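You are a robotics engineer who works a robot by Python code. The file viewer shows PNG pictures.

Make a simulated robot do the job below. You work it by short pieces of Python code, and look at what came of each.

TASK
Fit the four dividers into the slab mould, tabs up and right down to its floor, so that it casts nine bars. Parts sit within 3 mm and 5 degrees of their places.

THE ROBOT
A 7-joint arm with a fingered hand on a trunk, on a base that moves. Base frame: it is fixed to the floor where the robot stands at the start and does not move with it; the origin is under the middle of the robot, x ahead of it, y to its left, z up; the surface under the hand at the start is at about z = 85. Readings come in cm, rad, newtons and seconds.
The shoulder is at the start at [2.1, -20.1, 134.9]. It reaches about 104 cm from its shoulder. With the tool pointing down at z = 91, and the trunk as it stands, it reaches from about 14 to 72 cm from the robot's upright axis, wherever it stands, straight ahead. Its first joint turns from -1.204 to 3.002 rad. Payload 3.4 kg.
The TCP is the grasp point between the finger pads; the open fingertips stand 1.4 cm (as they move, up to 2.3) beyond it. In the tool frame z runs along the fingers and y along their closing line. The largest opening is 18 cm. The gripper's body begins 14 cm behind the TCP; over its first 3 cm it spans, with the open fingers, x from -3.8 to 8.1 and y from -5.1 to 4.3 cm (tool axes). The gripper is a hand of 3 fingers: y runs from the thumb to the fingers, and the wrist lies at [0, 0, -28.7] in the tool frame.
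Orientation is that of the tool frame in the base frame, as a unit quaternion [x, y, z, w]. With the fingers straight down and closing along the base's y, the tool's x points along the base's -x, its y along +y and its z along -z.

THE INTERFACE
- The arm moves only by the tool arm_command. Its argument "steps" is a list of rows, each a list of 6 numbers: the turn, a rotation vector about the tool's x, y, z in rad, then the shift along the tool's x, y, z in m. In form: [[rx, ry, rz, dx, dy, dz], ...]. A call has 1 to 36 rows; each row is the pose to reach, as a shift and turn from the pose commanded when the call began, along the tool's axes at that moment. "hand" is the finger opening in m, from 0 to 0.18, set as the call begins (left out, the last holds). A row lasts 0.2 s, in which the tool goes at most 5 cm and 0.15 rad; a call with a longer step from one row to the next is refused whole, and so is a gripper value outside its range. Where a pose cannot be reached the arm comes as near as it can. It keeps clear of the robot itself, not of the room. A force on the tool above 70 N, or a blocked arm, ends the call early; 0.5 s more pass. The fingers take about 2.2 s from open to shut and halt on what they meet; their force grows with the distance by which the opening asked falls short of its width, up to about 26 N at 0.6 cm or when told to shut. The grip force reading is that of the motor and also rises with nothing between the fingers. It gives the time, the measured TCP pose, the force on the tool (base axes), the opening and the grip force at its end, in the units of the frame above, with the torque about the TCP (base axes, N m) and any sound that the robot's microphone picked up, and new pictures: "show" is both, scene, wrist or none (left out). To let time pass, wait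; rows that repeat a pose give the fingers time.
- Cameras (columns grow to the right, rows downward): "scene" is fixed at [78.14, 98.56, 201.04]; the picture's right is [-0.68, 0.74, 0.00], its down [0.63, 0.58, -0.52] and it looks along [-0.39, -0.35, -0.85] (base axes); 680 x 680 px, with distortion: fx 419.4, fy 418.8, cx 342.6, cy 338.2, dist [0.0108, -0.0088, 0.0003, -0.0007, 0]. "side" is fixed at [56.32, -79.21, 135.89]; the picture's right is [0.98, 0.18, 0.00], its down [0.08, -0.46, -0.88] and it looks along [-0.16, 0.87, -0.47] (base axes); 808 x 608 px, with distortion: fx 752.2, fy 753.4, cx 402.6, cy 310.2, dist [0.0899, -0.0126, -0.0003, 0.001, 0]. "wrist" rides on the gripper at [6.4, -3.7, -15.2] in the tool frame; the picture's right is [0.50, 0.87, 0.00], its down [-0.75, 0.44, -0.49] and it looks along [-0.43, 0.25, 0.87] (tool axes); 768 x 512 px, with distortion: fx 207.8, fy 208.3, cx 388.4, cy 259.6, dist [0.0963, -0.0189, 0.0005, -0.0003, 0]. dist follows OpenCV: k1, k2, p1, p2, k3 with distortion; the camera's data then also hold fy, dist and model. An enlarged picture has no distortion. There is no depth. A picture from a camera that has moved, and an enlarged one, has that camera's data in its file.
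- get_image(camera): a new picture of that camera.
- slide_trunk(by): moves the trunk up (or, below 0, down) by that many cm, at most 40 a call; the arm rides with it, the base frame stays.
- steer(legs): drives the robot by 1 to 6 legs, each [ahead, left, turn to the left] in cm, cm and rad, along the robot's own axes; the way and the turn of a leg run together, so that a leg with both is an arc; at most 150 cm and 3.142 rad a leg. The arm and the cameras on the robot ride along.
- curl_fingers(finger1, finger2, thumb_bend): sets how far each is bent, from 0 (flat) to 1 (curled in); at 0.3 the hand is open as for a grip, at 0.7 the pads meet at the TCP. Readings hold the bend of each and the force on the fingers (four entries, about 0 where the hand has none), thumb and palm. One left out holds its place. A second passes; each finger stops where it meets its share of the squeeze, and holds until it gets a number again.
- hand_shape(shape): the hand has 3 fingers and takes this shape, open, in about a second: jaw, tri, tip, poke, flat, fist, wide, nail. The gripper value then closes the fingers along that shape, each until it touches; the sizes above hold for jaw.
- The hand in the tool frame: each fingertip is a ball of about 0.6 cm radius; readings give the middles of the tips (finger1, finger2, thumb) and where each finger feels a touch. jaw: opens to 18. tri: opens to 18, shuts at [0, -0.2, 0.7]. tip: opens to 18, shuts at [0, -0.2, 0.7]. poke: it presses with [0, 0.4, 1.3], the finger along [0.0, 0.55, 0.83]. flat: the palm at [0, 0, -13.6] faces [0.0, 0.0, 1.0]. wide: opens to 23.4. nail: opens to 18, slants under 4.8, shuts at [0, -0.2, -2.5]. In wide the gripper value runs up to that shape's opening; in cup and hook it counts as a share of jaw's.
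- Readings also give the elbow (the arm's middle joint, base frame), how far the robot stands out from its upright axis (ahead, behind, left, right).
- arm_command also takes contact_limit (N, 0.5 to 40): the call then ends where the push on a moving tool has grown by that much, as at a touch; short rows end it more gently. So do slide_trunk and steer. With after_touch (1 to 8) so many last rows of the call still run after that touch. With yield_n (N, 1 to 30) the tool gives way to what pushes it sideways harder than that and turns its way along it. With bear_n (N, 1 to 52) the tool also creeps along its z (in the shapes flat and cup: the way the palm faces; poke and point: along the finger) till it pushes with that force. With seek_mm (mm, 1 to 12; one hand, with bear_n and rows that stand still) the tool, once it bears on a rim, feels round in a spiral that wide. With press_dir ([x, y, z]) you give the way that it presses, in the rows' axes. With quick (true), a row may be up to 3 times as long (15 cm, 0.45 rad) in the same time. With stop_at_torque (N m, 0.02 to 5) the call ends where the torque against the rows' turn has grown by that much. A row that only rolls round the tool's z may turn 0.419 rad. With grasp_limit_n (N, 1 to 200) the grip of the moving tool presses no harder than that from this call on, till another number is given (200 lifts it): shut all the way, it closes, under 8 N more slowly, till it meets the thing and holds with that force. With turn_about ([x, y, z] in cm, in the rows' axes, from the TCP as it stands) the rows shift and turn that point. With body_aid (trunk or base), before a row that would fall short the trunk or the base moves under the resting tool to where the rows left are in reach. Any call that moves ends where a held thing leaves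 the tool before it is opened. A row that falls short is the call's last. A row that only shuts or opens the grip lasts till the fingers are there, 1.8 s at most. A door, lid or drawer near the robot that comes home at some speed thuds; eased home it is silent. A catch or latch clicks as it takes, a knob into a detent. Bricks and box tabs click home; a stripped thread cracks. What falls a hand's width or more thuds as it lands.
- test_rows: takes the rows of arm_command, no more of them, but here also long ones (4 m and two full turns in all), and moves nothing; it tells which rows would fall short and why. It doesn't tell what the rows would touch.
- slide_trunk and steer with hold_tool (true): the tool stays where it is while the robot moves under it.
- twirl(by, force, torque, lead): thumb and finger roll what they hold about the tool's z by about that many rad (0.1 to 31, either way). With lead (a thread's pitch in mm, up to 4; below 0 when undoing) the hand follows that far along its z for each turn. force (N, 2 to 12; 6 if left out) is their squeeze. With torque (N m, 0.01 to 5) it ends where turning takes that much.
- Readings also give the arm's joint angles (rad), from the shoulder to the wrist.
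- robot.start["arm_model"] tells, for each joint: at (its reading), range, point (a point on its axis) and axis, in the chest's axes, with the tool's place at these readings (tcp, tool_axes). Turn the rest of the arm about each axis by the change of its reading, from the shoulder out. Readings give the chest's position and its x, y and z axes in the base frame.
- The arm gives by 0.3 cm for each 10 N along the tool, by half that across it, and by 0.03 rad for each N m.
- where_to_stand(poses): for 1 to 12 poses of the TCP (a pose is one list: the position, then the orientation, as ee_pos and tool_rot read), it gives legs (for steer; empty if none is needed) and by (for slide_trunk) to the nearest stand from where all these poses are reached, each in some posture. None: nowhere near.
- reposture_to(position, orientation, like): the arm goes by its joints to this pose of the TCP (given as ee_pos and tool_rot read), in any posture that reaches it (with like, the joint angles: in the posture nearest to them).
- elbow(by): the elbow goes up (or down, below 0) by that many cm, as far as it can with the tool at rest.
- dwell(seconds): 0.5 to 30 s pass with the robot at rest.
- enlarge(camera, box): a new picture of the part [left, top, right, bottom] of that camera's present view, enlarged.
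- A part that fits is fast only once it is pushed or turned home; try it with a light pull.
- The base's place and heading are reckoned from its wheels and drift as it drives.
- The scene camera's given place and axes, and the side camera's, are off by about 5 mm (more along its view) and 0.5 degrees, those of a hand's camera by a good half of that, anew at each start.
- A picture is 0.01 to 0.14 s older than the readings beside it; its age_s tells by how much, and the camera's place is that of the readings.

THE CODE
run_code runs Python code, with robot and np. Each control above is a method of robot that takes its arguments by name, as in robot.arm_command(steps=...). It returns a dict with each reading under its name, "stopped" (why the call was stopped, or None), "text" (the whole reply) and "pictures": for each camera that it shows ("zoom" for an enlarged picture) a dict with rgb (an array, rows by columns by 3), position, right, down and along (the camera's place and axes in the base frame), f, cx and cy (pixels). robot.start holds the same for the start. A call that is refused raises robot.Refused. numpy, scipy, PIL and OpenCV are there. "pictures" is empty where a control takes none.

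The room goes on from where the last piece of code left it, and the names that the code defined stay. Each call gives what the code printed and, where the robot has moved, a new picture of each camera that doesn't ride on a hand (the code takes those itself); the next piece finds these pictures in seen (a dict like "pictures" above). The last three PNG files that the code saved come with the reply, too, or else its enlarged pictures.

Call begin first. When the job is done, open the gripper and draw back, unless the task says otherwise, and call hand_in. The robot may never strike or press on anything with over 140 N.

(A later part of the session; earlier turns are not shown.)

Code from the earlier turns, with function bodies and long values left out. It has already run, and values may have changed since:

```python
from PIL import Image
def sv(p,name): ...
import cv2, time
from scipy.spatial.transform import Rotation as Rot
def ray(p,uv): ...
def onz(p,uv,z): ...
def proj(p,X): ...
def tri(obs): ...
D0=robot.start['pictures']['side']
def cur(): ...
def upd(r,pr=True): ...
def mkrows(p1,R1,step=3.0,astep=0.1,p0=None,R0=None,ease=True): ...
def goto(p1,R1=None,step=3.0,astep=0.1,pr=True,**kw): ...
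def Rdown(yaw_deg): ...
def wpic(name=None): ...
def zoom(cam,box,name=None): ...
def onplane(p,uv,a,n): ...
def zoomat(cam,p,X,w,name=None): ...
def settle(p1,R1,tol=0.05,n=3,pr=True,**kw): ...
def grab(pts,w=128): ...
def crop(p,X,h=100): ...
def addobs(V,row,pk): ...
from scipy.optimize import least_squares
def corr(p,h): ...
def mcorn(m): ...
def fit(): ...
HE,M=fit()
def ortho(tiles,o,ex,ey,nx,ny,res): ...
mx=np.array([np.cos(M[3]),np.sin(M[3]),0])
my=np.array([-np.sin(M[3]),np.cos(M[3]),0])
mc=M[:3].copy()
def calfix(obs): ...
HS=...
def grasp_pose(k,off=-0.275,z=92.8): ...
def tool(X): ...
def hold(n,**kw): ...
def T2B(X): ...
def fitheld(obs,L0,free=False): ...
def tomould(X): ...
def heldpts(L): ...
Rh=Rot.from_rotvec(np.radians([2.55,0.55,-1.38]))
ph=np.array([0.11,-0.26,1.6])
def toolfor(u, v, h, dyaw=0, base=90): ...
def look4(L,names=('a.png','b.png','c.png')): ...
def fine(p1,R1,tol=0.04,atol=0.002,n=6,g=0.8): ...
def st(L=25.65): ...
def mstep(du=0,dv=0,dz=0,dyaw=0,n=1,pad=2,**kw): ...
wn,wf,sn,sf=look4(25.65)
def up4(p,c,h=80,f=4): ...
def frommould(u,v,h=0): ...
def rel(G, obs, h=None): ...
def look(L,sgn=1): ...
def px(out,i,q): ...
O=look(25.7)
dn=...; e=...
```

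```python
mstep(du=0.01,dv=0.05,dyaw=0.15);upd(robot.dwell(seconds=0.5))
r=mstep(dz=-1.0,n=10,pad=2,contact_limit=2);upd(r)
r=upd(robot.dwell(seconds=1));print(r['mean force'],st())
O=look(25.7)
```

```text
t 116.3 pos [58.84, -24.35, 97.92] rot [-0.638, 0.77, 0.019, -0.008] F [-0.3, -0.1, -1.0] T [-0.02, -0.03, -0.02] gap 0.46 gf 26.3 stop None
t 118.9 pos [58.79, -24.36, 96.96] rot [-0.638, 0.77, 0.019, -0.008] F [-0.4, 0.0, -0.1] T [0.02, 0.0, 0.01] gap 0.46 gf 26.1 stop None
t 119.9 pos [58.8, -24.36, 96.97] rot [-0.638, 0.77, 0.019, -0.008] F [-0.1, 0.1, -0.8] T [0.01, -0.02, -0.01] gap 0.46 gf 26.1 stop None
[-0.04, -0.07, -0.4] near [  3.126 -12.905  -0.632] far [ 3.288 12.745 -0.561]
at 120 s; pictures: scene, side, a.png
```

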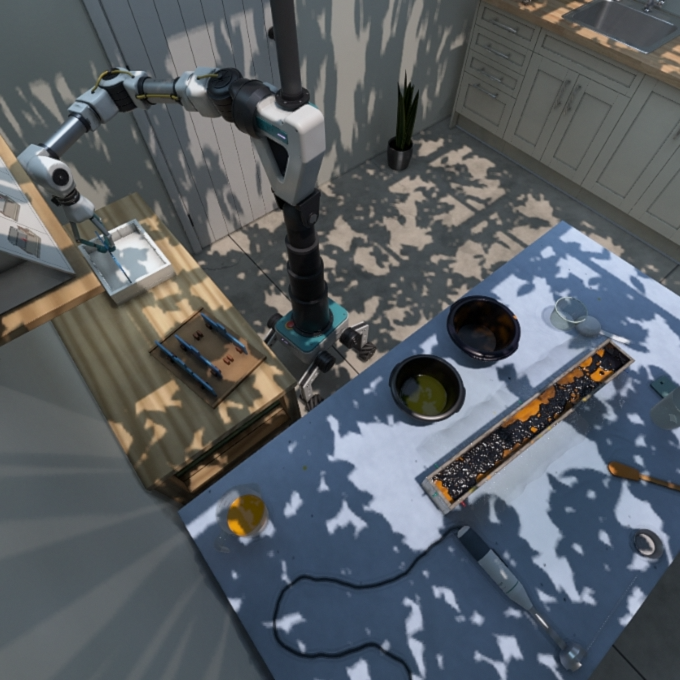

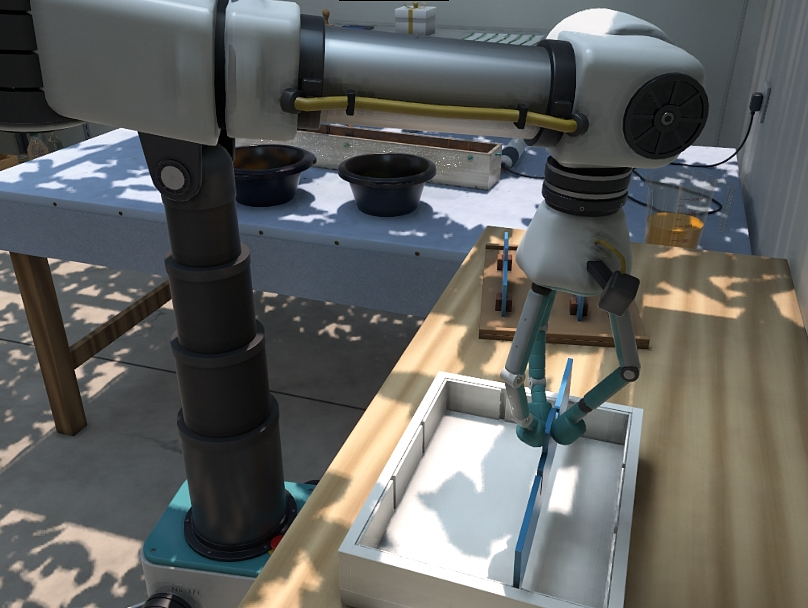

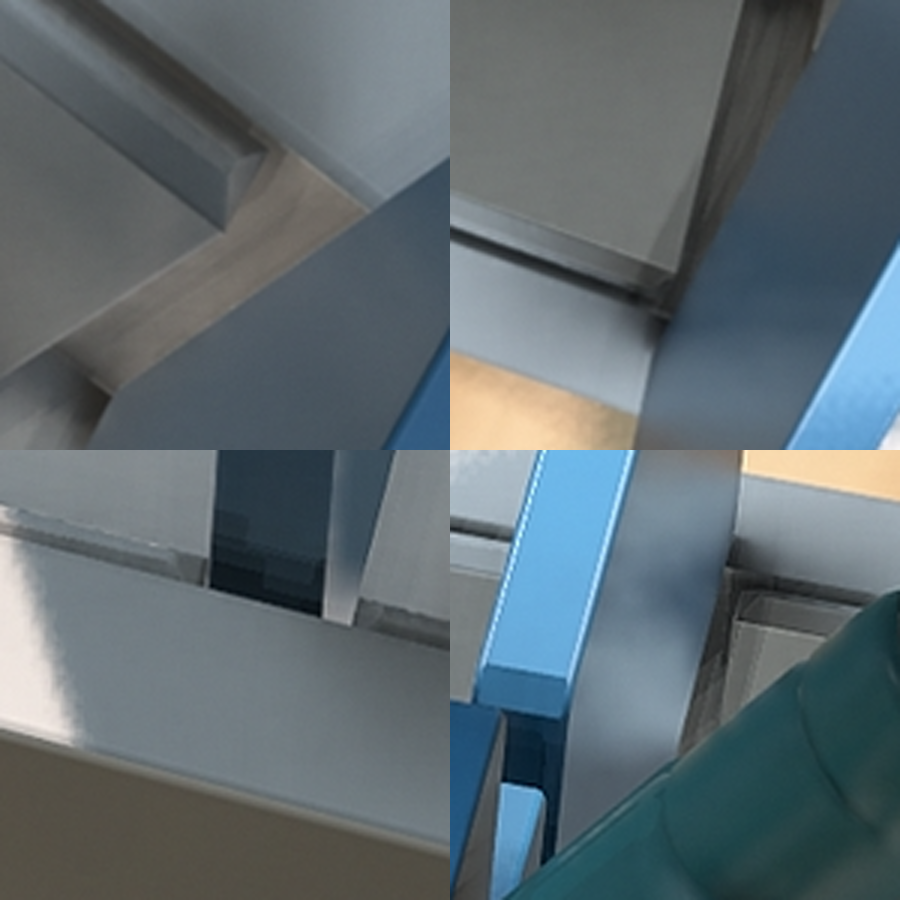

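```python
wn,wf,sn,sf=look4(25.7)
```

```text
at 120 s; pictures: a.png, b.png, c.png
```

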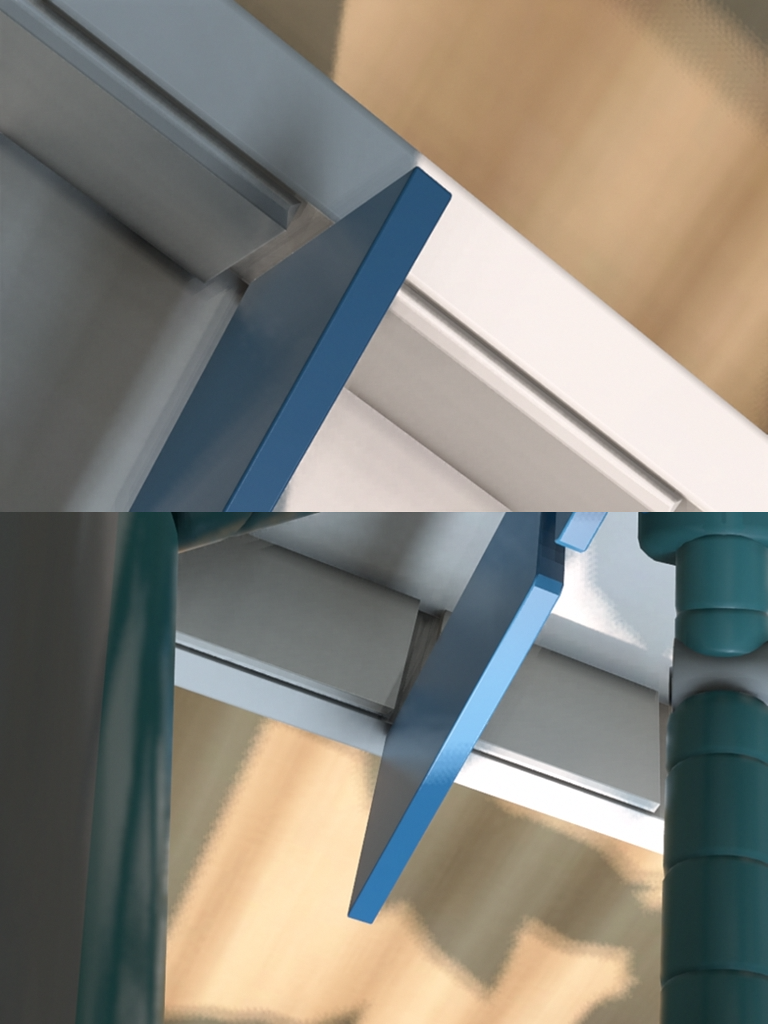

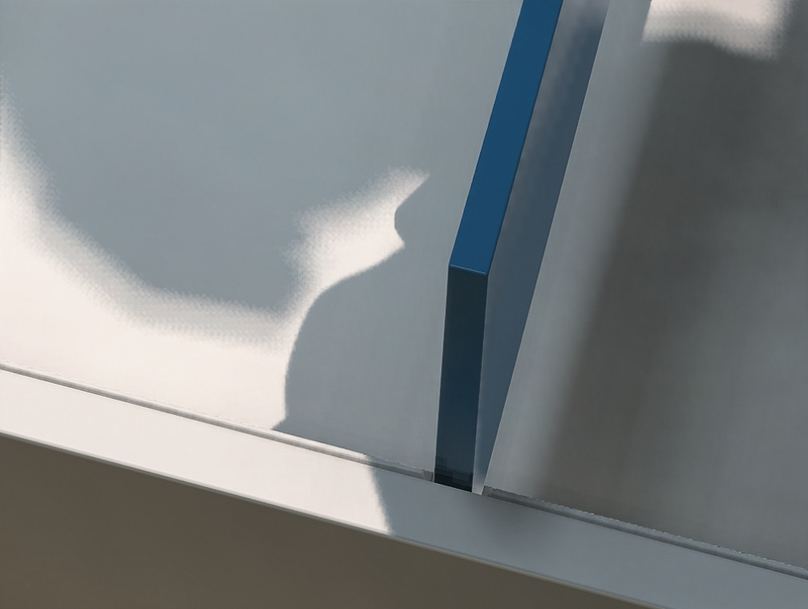

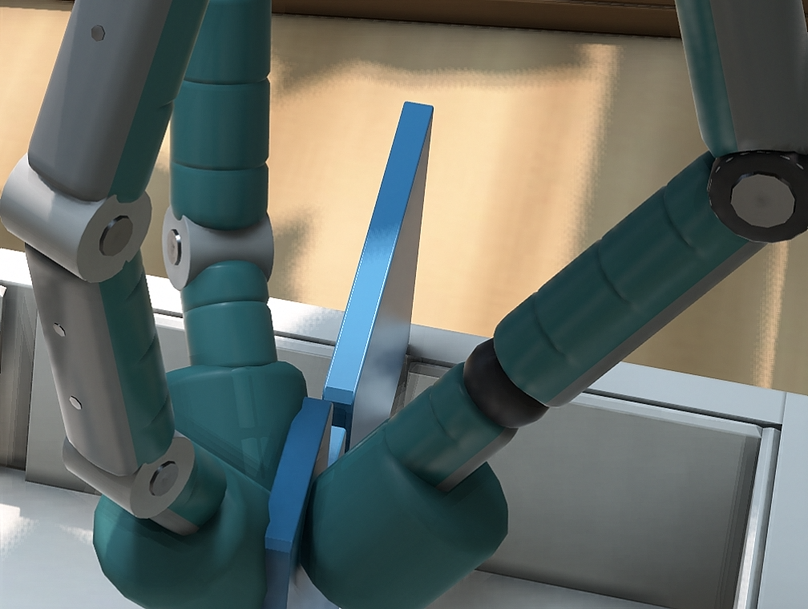

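```python
ow=[(wn,(1,-1,0),(417,165),1.5),(wn,(1,1,0),(452,194),1.5),(wn,(1,-1,1),(249,284),1.5),(wf,(-1,-1,0),(347,404),1.5),(wf,(-1,1,0),(371,412),1.5)]
os_=[(sn,(1,1,0),(450,264),3),(sn,(1,-1,0),(488,273),3),(sf,(-1,1,0),(405,101),3),(sf,(-1,-1,0),(434,104),3)]
Rh0,ph0=Rh,ph
Rh,ph=fitheld(ow+os_,25.75,True); print(heldpts(25.75))
print('near wall',tomould(onz(wn,[(45,0),(303,201),(336,222),(407,277),(690,502),(236,0),(768,434)],mc[2])))
print('far wall',tomould(onz(wf,[(176,132),(390,211),(476,237),(660,302),(176,173),(660,340)],mc[2])))
print('side near',tomould(onz(sn,[(0,368),(433,482),(484,494),(807,579),(0,434),(690,608)],mc[2])))
print('side far',tomould(onz(sf,[(0,285),(408,357),(783,423),(0,249),(800,393)],mc[2])))
print(tomould(tri([(wf,(390,222)),(sf,(409,345))])[0]))
```

```text
rot deg [ 2.304 -3.323 -1.583] pos [-0.006 -0.162  1.61 ] dims [25.731  0.465  4.985]
res [-1.4 -0.9 -1.6 -1.2 -0.1  0.1 -0.6 -0.4 -0.6 -0.7 -3.8 -1.7 -4.1 -1.6
 -1.  -1.1 -1.4 -0.6 -0.1  0.5 -0.2]
sd [0.292 0.202 0.064] [0.052 0.014 0.044]
[[  3.035 -12.818   3.492]
 [  3.045 -12.466  -1.495]
 [  3.138  12.868   5.305]
 [  3.148  13.22    0.317]]
near wall [[  7.211 -13.053   0.   ]
 [  3.447 -13.057   0.   ]
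 [  2.959 -13.094   0.   ]
 [  1.821 -13.098   0.   ]
 [ -3.209 -13.069   0.   ]
 [  5.26  -14.108   0.   ]
 [ -3.555 -14.118   0.   ]]
far wall [[ 8.147 13.016  0.   ]
 [ 3.366 13.108  0.   ]
 [ 1.38  12.986  0.   ]
 [-3.245 12.984  0.   ]
 [ 7.824 14.111  0.   ]
 [-3.831 14.113  0.   ]]
side near [[ -2.685 -13.064   0.   ]
 [  3.025 -13.061   0.   ]
 [  3.671 -13.038   0.   ]
 [  7.7   -13.036   0.   ]
 [ -2.365 -14.124   0.   ]
 [  6.409 -13.957   0.   ]]
side far [[-3.74  12.936  0.   ]
 [ 3.511 13.075  0.   ]
 [ 9.866 13.203  0.   ]
 [-4.003 14.093  0.   ]
 [10.075 14.221  0.   ]]
[[ 3.404 13.111  0.268]]
at 120 s; pictures: none, as the robot has not moved
```

```python
r=mstep(du=0.06,dv=-0.32,n=4,contact_limit=2.5);upd(r)
r=upd(robot.dwell(seconds=1));print(r['mean force'],st())
if not r['stopped']:
    r=mstep(dz=-0.6,n=6,contact_limit=2.5);upd(r)
    r=upd(robot.dwell(seconds=1));print(r['mean force'],st())
wn,wf,sn,sf=look4(25.7)
```

```text
t 121.3 pos [58.92, -24.74, 97.1] rot [-0.638, 0.77, 0.019, -0.008] F [-0.3, 1.2, -0.4] T [0.05, 0.01, 0.02] gap 0.46 gf 26.0 stop None
t 122.3 pos [58.9, -24.75, 97.12] rot [-0.638, 0.77, 0.019, -0.008] F [0.4, 2.6, 1.4] T [0.02, 0.02, 0.01] gap 0.47 gf 26.3 stop None
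[-0.03, 2.12, 0.07] near [  3.205 -12.785  -1.342] far [ 3.308 12.801  0.463]
t 124.1 pos [58.78, -24.87, 96.36] rot [-0.638, 0.77, 0.019, -0.008] F [0.4, 0.6, 0.5] T [0.03, -0.04, -0.02] gap 0.47 gf 26.1 stop None
t 125.1 pos [58.79, -24.85, 96.38] rot [-0.638, 0.77, 0.019, -0.008] F [-0.3, 0.0, -0.2] T [0.06, -0.03, 0.01] gap 0.47 gf 25.9 stop None
[0.13, 0.04, -0.19] near [  3.112 -12.901  -2.082] far [ 3.215 12.685 -0.277]
at 125 s; pictures: scene, side, a.png, b.png, c.png
```

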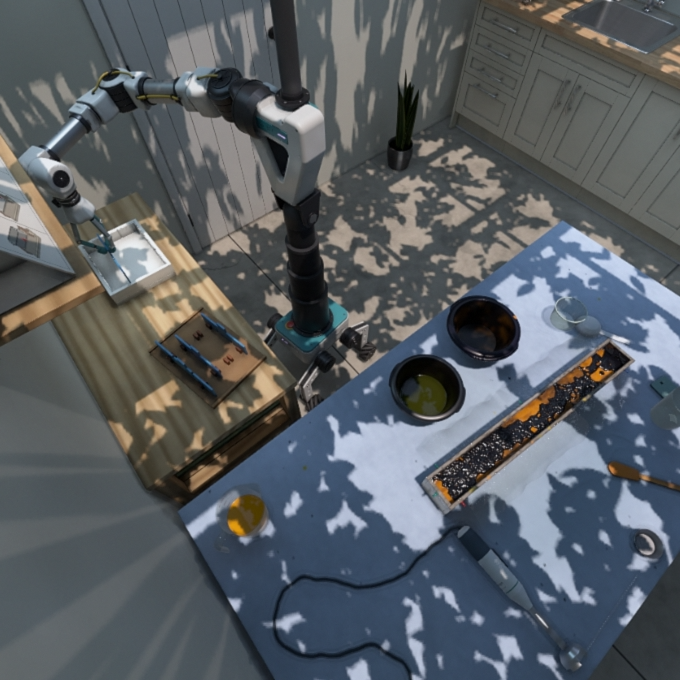

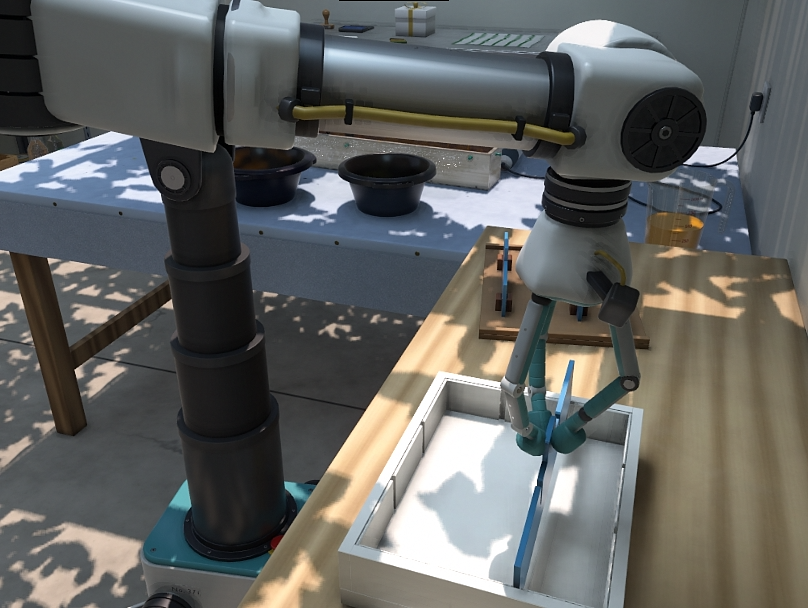

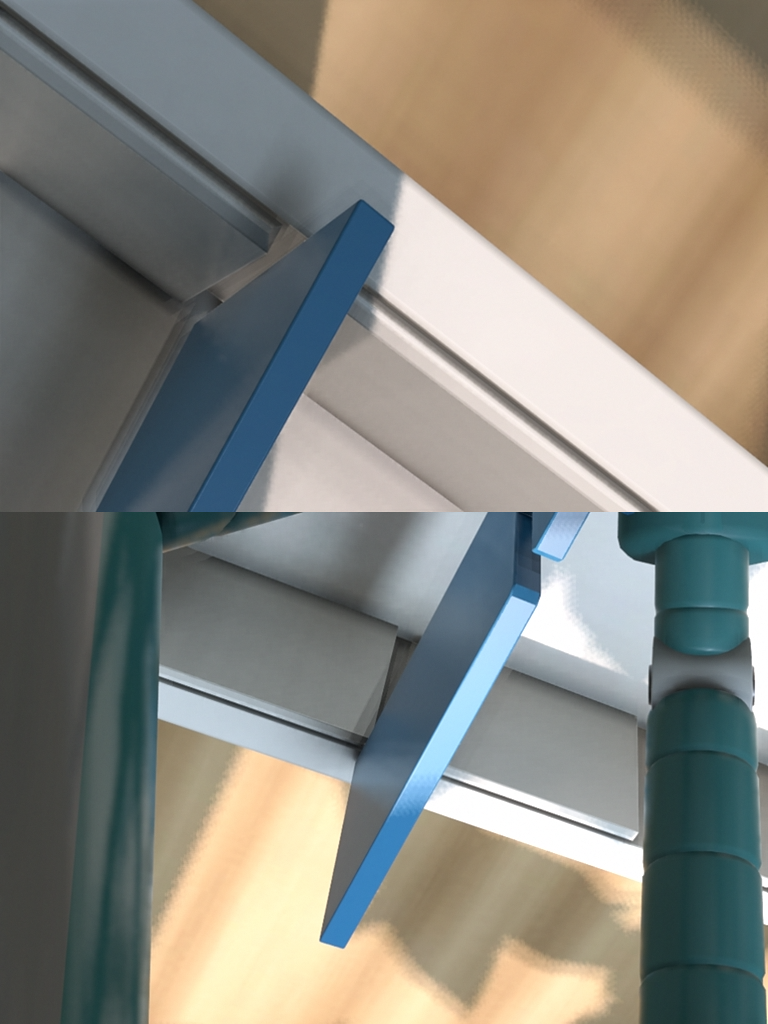

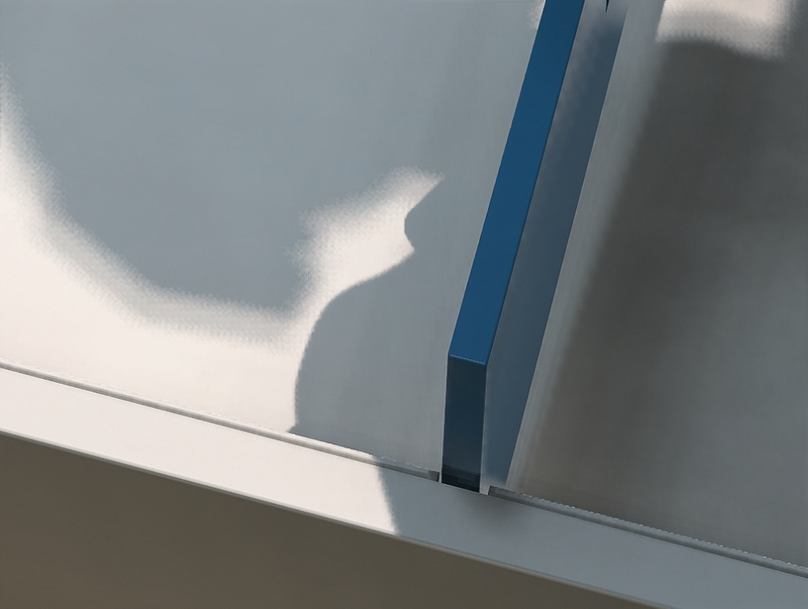

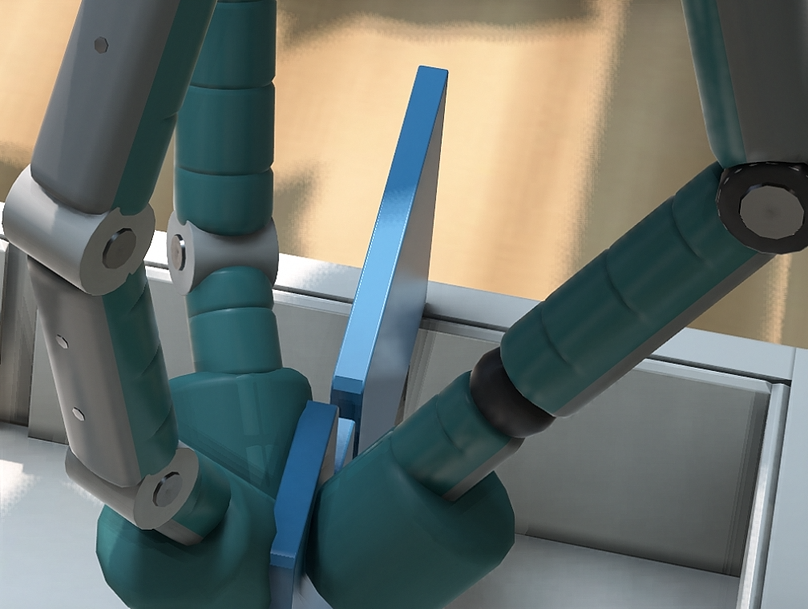

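```python
ow=[(wn,(1,-1,0),(361,198),1.5),(wn,(1,1,0),(395,226),1.5),(wn,(1,-1,1),(200,323),1.5),(wf,(-1,-1,0),(319,429),1.5),(wf,(-1,1,0),(344,437),1.5)]
os_=[(sn,(1,1,0),(449,355),5),(sn,(1,-1,0),(486,364),5),(sf,(-1,1,0),(419,65),5),(sf,(-1,-1,0),(448,69),5)]
Rh,ph=fitheld(ow+os_,25.75,True); print(heldpts(25.75))
print('near wall',tomould(onz(wn,[(12,0),(288,222),(307,238),(366,283),(650,508),(195,0),(768,467)],mc[2])))
print('far wall',tomould(onz(wf,[(160,163),(358,235),(446,263),(640,330),(160,206),(640,369)],mc[2])))
print('side near',tomould(onz(sn,[(0,368),(438,481),(488,493),(807,575)],mc[2])))
print(tomould(tri([(wf,(355,250)),(sf,(424,305))])[0]))
Image.fromarray(np.hstack([up4(wf,(360,240)),up4(sf,(420,320))])).save('d.png')
```

```text
rot deg [ 2.162 -5.88  -1.441] pos [-0.322 -0.383  1.752] dims [25.948  0.469  4.945]
res [ 0.3  0.2  0.2 -0.2 -0.3  0.3  0.7  0.2  0.2 -0.1  0.8  0.   0.8  0.2
  1.4  0.1  1.3  0.3  1.3  0.6 -0.7]
sd [0.31  0.253 0.08 ] [0.061 0.017 0.052]
[[  3.283 -12.938   2.185]
 [  3.286 -12.364  -2.782]
 [  3.472  12.641   5.14 ]
 [  3.475  13.215   0.173]]
near wall [[  7.595 -13.189   0.   ]
 [  3.658 -13.137   0.   ]
 [  3.362 -13.128   0.   ]
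 [  2.452 -13.134   0.   ]
 [ -2.403 -13.098   0.   ]
 [  5.793 -14.16    0.   ]
 [ -3.433 -14.153   0.   ]]
far wall [[ 8.251 12.923  0.   ]
 [ 3.852 13.014  0.   ]
 [ 1.813 12.944  0.   ]
 [-3.036 12.934  0.   ]
 [ 7.907 14.093  0.   ]
 [-3.648 14.116  0.   ]]
side near [[ -2.757 -13.089   0.   ]
 [  3.012 -13.049   0.   ]
 [  3.647 -13.03    0.   ]
 [  7.623 -12.998   0.   ]]
[[ 3.648 13.791 -0.301]]
at 125 s; pictures: d.png
```

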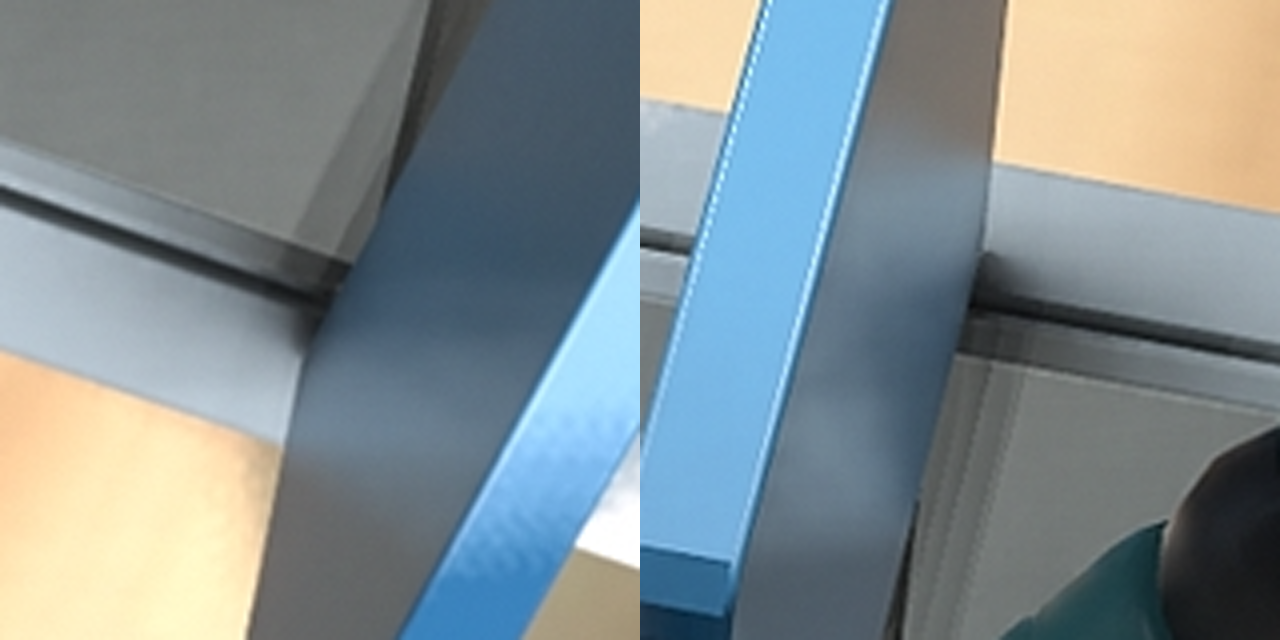

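```python
r=mstep(du=0.03,dv=0.1,dz=4.0,n=14,contact_limit=3);upd(r)
r=upd(robot.dwell(seconds=1));print(r['mean force'],st())
from scipy.ndimage import map_coordinates, gaussian_filter
def camR(p): return np.array([p['right'],p['down'],p['along']])
def pj(p,X):
    c=(np.asarray(X).reshape(-1,3)-p['position'])@camR(p).T
    return np.c_[p['f']*c[:,0]/c[:,2]+p['cx'],p['f']*c[:,1]/c[:,2]+p['cy']]
def imf(p):
    if 'imf' not in p: p['imf']=gaussian_filter(np.asarray(p['rgb']).astype(float),(0.8,0.8,0))
    return p['imf']
def search(p,X,D,rng,mode):
    # X sample points, D 3D direction across the edge (pointing outward); returns edge px, normal, index
    uv=pj(p,X); T=pj(p,X+D['t']*0.05)-uv; T/=np.linalg.norm(T,axis=1)[:,None]
    N=np.c_[-T[:,1],T[:,0]]; sg=np.sign(np.sum(N*(pj(p,X+D['n']*0.05)-uv),1)); N*=sg[:,None]
    im=imf(p); H,Wd=im.shape[:2]; m=rng+6
    ok=(uv[:,0]>m)&(uv[:,0]<Wd-m)&(uv[:,1]>m)&(uv[:,1]<H-m)
    s=np.arange(-rng-4,rng+4.01,0.5); out=[]
    for i in np.where(ok)[0]:
        P=uv[i]+s[:,None,None]*N[i]+np.array([-2,0,2])[None,:,None]*T[i]
        pr=np.stack([map_coordinates(im[...,c],[P[...,1],P[...,0]],order=1).mean(1) for c in range(3)],1)
        g=np.gradient(pr,0.5,axis=0)
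        sc=-g[:,2] if mode=='mould' else np.linalg.norm(g,axis=1)
        k=8+np.argmax(sc[8:-8])
        if k in (8,len(s)-9) or sc[k]<4: continue
        a,b=pr[k-8],pr[k+8]
        if mode=='mould' and not (a[0]>90 and a[2]>0.9*a[0] and a[2]<1.35*a[0] and b[0]>1.1*b[2]): continue
        if mode=='div' and not (a[2]>1.2*a[0] and a[2]>1.08*a[1]): continue
        d=0.5*(sc[k-1]-sc[k+1])/(sc[k-1]-2*sc[k]+sc[k+1]-1e-9)
        out.append((i,uv[i]+(s[k]+0.5*d)*N[i],N[i]))
    return out
def medges(Wo,Lo):
    Es=[]
    for s in (1,-1):
        t=np.linspace(-0.97,0.97,110)[:,None]; Es.append((mc+s*Wo/2*mx+t*Lo/2*my,dict(t=my,n=s*mx)))
        t=np.linspace(-0.97,0.97,90)[:,None]; Es.append((mc+s*Lo/2*my+t*Wo/2*mx,dict(t=mx,n=s*my)))
    return Es
MD=[M[4],M[5]]
def fitcam(tiles,freeL=False,pr=True):
    for p in tiles: imf(p)
    x=np.zeros(7)
    for rng in (16,8,4):
        ob=[]
        for ti,p in enumerate(tiles):
            q=corr(p,x[:6])
            for ei,(X,D) in enumerate(medges(MD[0],MD[1]+x[6])):
                o=search(q,X,D,rng,'mould')
                if o: ob.append((ti,ei,np.array([a[0] for a in o]),np.array([a[1] for a in o]),np.array([a[2] for a in o])))
        def res(x):
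            Es=medges(MD[0],MD[1]+x[6]); Q=[corr(p,x[:6]) for p in tiles]
            return np.r_[np.concatenate([np.sum((pj(Q[ti],Es[ei][0][I])-U)*N,1) for ti,ei,I,U,N in ob]),x[:3]/0.003,x[3:6]/0.1,x[6]/(0.1 if freeL else 1e-3)]
        s=least_squares(res,x,loss='soft_l1',f_scale=0.7); x=s.x
    if pr: print('cam',x,'n',[sum(len(o[2]) for o in ob if o[1]==e) for e in range(4)],'med',np.median(np.abs(s.fun[:-7])).round(2),'p90',np.percentile(np.abs(s.fun[:-7]),90).round(2))
    return x
def shoot(L):
    W=corr(wpic(),HE); T=[]
    for s in (1,-1): T.append(corr(zoomat('wrist',W,T2B(Rh.apply([s*L/2*0.93,0,2.8])+ph),128),HE))
    for u,v in [(1,1),(1,-1),(-1,1),(-1,-1),(1,0),(-1,0),(0,1),(0,-1)]:
        X=frommould(u*MD[0]/2*(0.9 if v else 1),v*MD[1]/2*(0.9 if u else 1)); uv=proj(W,X)[0]
        if -20<uv[0]<790 and -30<uv[1]<540: T.append(corr(zoomat('wrist',W,X,192),HE))
    return T
T=shoot(25.8)
x=fitcam(T,True); x=fitcam(T)
def overlay(p,lines):
    im=np.asarray(p['rgb']).astype(np.uint8).copy()
    for X in lines:
        for u,v in pj(p,X):
            if 0<=u<im.shape[1] and 0<=v<im.shape[0]: cv2.circle(im,(int(round(u*8)),int(round(v*8))),8,(255,0,0),-1,cv2.LINE_AA,3)
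    return im
ims=[overlay(corr(p,x[:6]),[e[0] for e in medges(*MD)]) for p in T]
while len(ims)%3: ims.append(ims[0]*0)
Image.fromarray(cv2.resize(np.vstack([np.hstack(ims[i:i+3]) for i in range(0,len(ims),3)]),None,fx=0.6,fy=0.6,interpolation=cv2.INTER_AREA)).save('a.png')
```

```text
t 128.5 pos [58.89, -24.64, 100.46] rot [-0.638, 0.77, 0.019, -0.008] F [-0.6, -0.1, -0.6] T [0.02, 0.01, 0.01] gap 0.47 gf 26.0 stop None
t 129.5 pos [58.89, -24.64, 100.45] rot [-0.638, 0.77, 0.019, -0.008] F [0.6, 0.0, 0.2] T [0.04, 0.01, 0.01] gap 0.47 gf 25.7 stop None
[0.28, 0.11, -0.65] near [  3.352 -12.092   1.293] far [ 3.541 13.388  4.237]
cam [ 0.004 -0.001  0.     0.084  0.141  0.116 -0.008] n [118, 208, 191, 168] med 0.08 p90 0.29
cam [ 0.004 -0.001 -0.     0.093  0.14   0.111 -0.   ] n [118, 207, 191, 168] med 0.08 p90 0.3
at 130 s; pictures: scene, side, a.png
```

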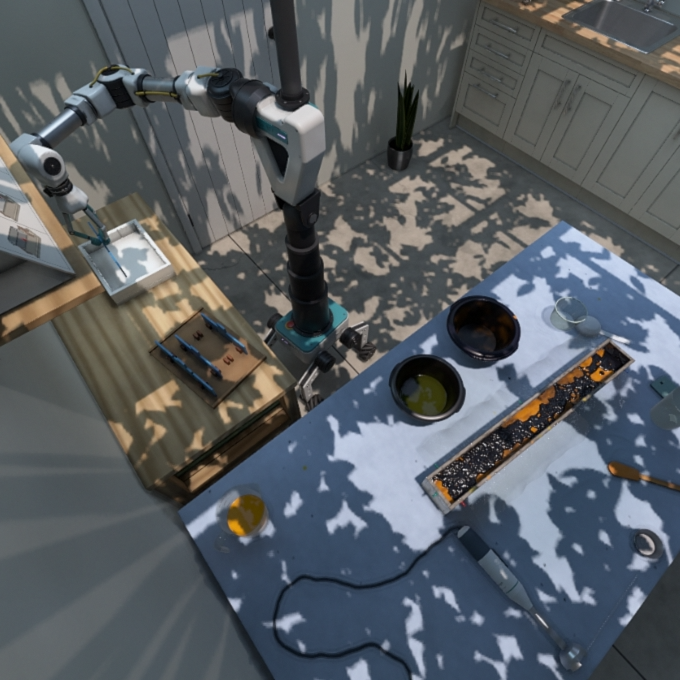

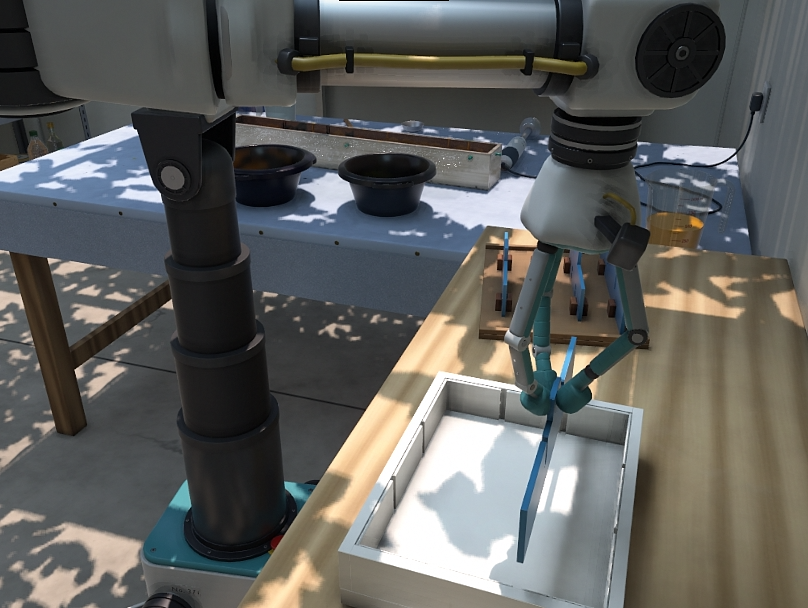

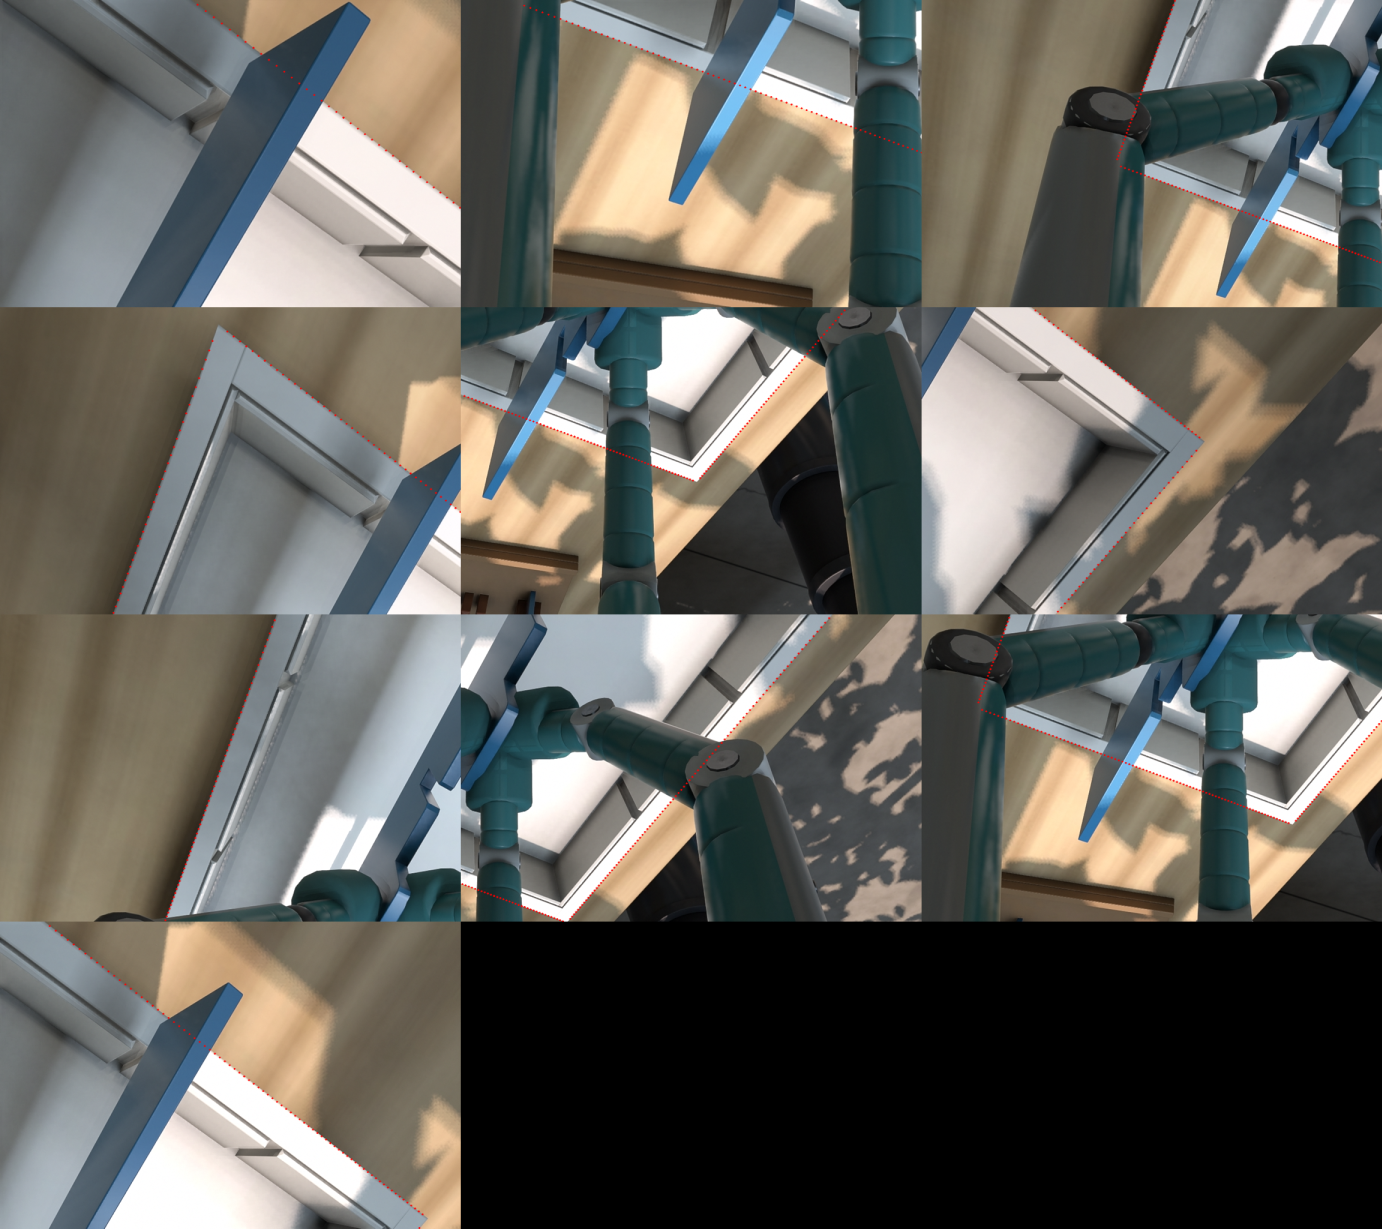

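```python
TS=[corr(zoomat('side',corr(D0,HS),frommould(u,v),202),HS) for u,v in [(-9,12),(9,12),(-9,-11),(9,-11),(-10,0),(10,0),(0,-12)]]
xs=fitcam(TS)
def sidecam(p): return corr(corr(p,HS),xs[:6])
def dedges(Rd,pd,dims,cam):
    L,t,H=dims; c=Rd.inv().apply(cam-pd); Es=[]
    def add(a,b,n,k):
        a=np.array(a,float);b=np.array(b,float);s=np.linspace(0,1,k)[:,None]
        Es.append((Rd.apply(a+(b-a)*s)+pd,dict(t=Rd.apply((b-a)/np.linalg.norm(b-a)),n=Rd.apply(n))))
    f=DS['f']
    for s in (1,-1):
        add([s*5.2,-f*t/2,0],[s*(L/2-0.2),-f*t/2,0],[0,-f,0],30)
        add([s*5.2,f*t/2,H],[s*(L/2-0.2),f*t/2,H],[0,0,1],30)
        add([s*L/2,-t*0.28,0],[s*L/2,t*0.28,0],[s,0,0],8)
        g=-f if s*DS['e']>0 else f
        add([s*L/2,g*t/2,0.3],[s*L/2,g*t/2,H-0.3],[0,g,0] if s*DS['e']>0 else [s,0,0],25)
    return Es
DS={}
def fitdiv(cams,Rd,pd,dims,free=False,pr=True,rngs=(14,7,4,3)):
    x=np.zeros(9); dims=np.array(dims,float); flags=[]
    for p in cams:
        imf(p); c=Rd.inv().apply(p['position']-pd)
        flags.append((np.sign(c[1]),np.sign(c[0]) if abs(c[0])>dims[0]/2 else 0))
    def ed(x,i):
        DS['f'],DS['e']=flags[i]
        return dedges(Rd*Rot.from_rotvec(x[:3]),pd+x[3:6],dims+x[6:9],cams[i]['position'])
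    for rng in rngs:
        ob=[]
        for i,p in enumerate(cams):
            for ei,(X,D) in enumerate(ed(x,i)):
                if flags[i][1] and ei==(2 if flags[i][1]>0 else 6): continue
                o=search(p,X,D,rng,'div')
                if o: ob.append((i,ei,np.array([a[0] for a in o]),np.array([a[1] for a in o]),np.array([a[2] for a in o])))
        def res(x):
            Es=[ed(x,i) for i in range(len(cams))]
            return np.r_[np.concatenate([np.sum((pj(cams[i],Es[i][ei][0][I])-U)*N,1) for i,ei,I,U,N in ob]),x[:3]/0.03,x[3:6]/0.5,x[6:9]/(0.2 if free else 1e-4)]
        s=least_squares(res,x,loss='cauchy' if rng<8 else 'soft_l1',f_scale=1.0,x_scale=[.01]*3+[.1]*6); x=s.x
    if pr: print('div dims',dims+x[6:9],'n',[(o[0],o[1],len(o[2])) for o in ob],'med',np.median(np.abs(s.fun[:-9])).round(2),'p90',np.percentile(np.abs(s.fun[:-9]),90).round(2))
    return Rd*Rot.from_rotvec(x[:3]),pd+x[3:6],dims+x[6:9],[overlay(p,[e[0] for e in ed(x,i)]) for i,p in enumerate(cams)]
def report(Rd,pd,dims):
    L,t,H=dims; P=tomould(Rd.apply([[L/2,0,H],[-L/2,0,H],[L/2,0,0],[-L/2,0,0]])+pd)
    print('bottom +x end',P[0],' -x end',P[1]); print('top    +x end',P[2],' -x end',P[3]); return P
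def measure(dims,free=False,side=True,save='a.png',rngs=(14,7,4,3)):
    global Rh,ph
    T=shoot(dims[0]); x=fitcam(T); p0,R0=cur()
    a,b=T[0],corr(T[0],x[:6]); Rc=Rot.from_matrix(camR(b).T@camR(a))   # true = Rc*(X-a)+b
    Rt=Rc*R0; pt=Rc.apply(p0-a['position'])+b['position']
    cams=[corr(p,x[:6]) for p in T[:2]]
    Rd,pd=Rt*Rh,Rt.apply(ph)+pt
    if side:
        for s in (1,-1): cams.append(sidecam(zoomat('side',corr(D0,HS),Rd.apply([s*dims[0]/2*0.9,0,2.5])+pd,160)))
    Rd,pd,d2,ims=fitdiv(cams,Rd,pd,dims,free,rngs=rngs)
    Rh,ph=Rt.inv()*Rd,Rt.inv().apply(pd-pt)
    print('in hand',np.degrees(Rh.as_rotvec()),ph); P=report(Rd,pd,d2)
    if save:
        im=np.hstack(ims[:2])
        if side: im=np.vstack([im,np.hstack([i[:,20:788] for i in ims[2:]])])
        Image.fromarray(im).save(save)
    return dict(Rd=Rd,pd=pd,dims=d2,Rt=Rt,pt=pt,P=P,cams=cams,T=[corr(p,x[:6]) for p in T])
m=measure([25.85,0.46,4.97],True)
```

```text
cam [-0.001  0.003  0.002 -0.13  -0.097  0.022  0.   ] n [203, 82, 224, 108] med 0.17 p90 0.51
cam [ 0.003 -0.001  0.     0.09   0.134  0.11  -0.   ] n [118, 208, 191, 169] med 0.08 p90 0.33
div dims [26.128  0.501  4.921] n [(0, 0, 18), (0, 1, 20), (1, 4, 30), (1, 5, 13), (1, 6, 8), (1, 7, 1), (2, 0, 16), (2, 1, 23), (2, 3, 25), (3, 4, 30), (3, 6, 8), (3, 7, 2)] med 0.09 p90 0.29
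in hand [ 2.633  0.653 -1.773] [-0.01  -0.415  1.683]
bottom +x end [  3.396 -13.245   2.846]  -x end [ 3.394 12.883  2.804]
top    +x end [  3.352 -13.237   7.767]  -x end [ 3.35  12.891  7.725]
at 130 s; pictures: a.png
```

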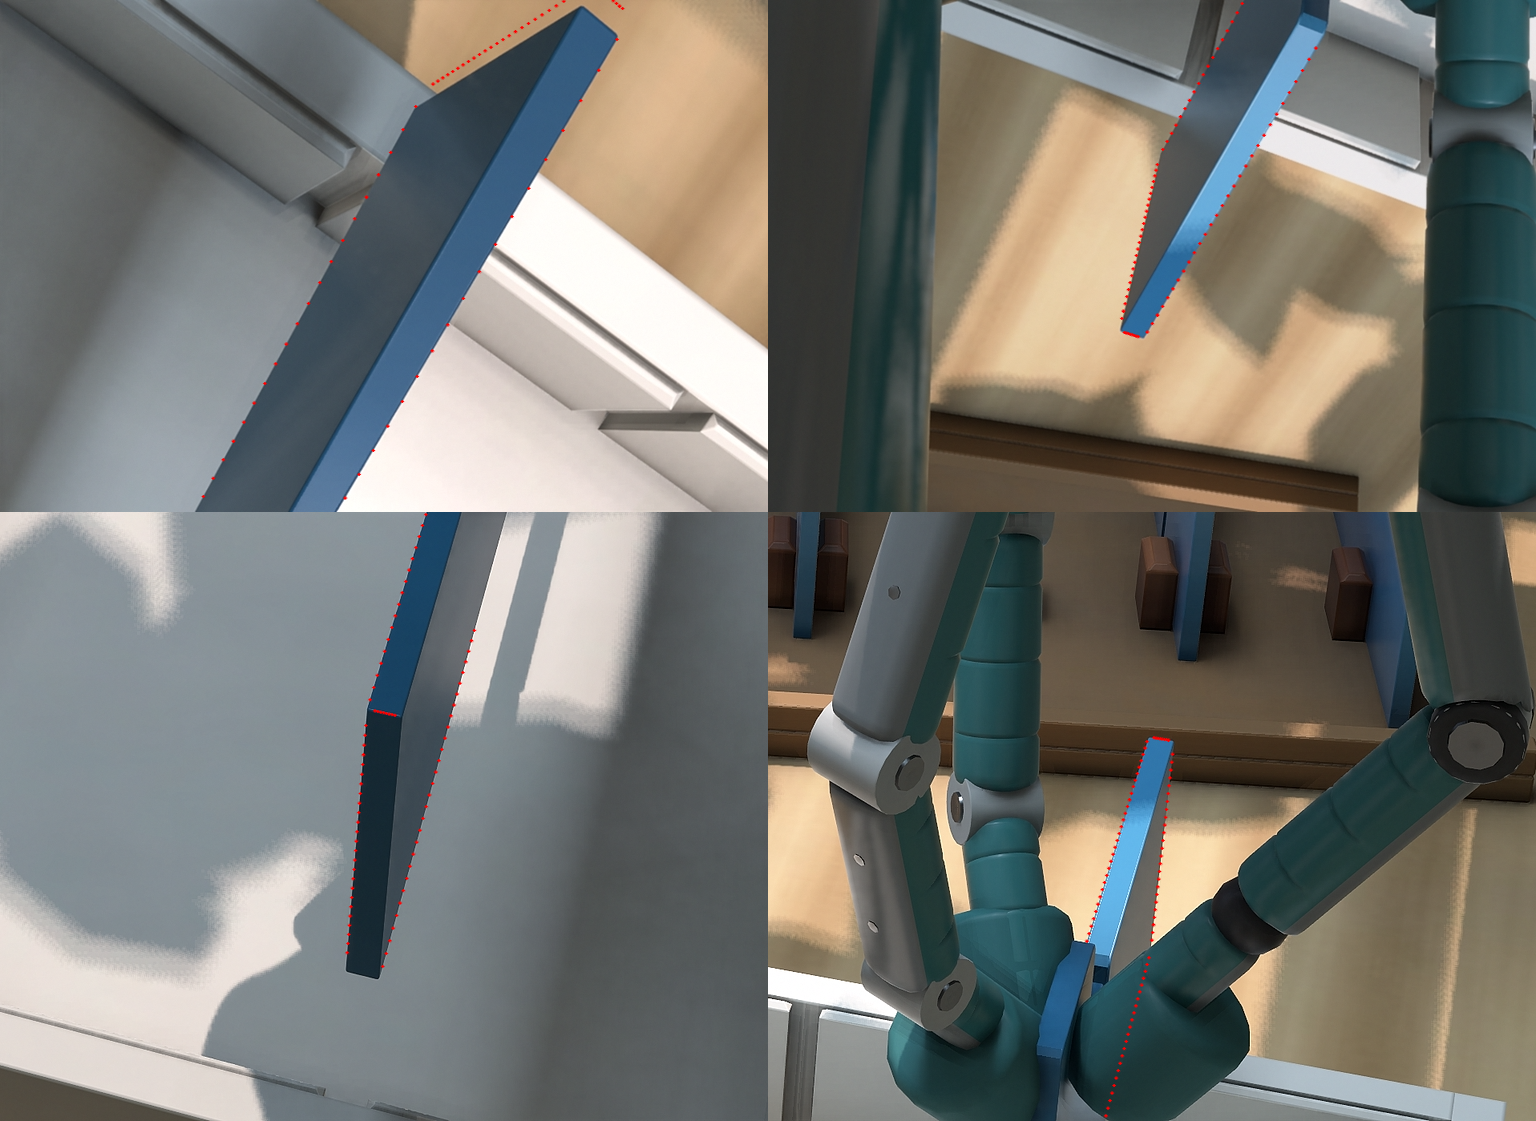

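```python
ph=np.array([0.0,-0.40,1.65])
m=measure([25.75,0.48,4.95],True)
m=measure(m['dims'],True,rngs=(5,3,3))
```

```text
cam [ 0.003 -0.001 -0.     0.093  0.133  0.108 -0.   ] n [118, 210, 191, 181] med 0.08 p90 0.33
div dims [25.964  0.483  5.056] n [(0, 0, 14), (0, 1, 14), (0, 2, 8), (0, 3, 25), (1, 4, 30), (1, 5, 20), (1, 6, 8), (1, 7, 1), (2, 0, 20), (2, 1, 24), (2, 3, 25), (3, 4, 30), (3, 5, 6), (3, 6, 8), (3, 7, 2)] med 0.27 p90 0.53
in hand [ 2.628  0.444 -1.723] [-0.071 -0.399  1.718]
bottom +x end [  3.37  -13.084   2.629]  -x end [ 3.392 12.88   2.684]
top    +x end [  3.324 -13.095   7.685]  -x end [ 3.346 12.869  7.74 ]
cam [ 0.004 -0.001 -0.     0.095  0.14   0.11  -0.   ] n [118, 207, 191, 182] med 0.1 p90 0.33
div dims [25.954  0.483  5.058] n [(0, 0, 14), (0, 1, 15), (0, 2, 8), (0, 3, 25), (1, 4, 30), (1, 5, 19), (1, 6, 8), (1, 7, 1), (2, 0, 19), (2, 1, 23), (2, 3, 25), (3, 4, 30), (3, 5, 5), (3, 6, 8), (3, 7, 2)] med 0.32 p90 0.59
in hand [ 2.616  0.431 -1.727] [-0.067 -0.399  1.712]
bottom +x end [  3.37  -13.081   2.633]  -x end [ 3.39  12.874  2.689]
top    +x end [  3.324 -13.092   7.691]  -x end [ 3.344 12.863  7.747]
at 130 s; pictures: a.png
```

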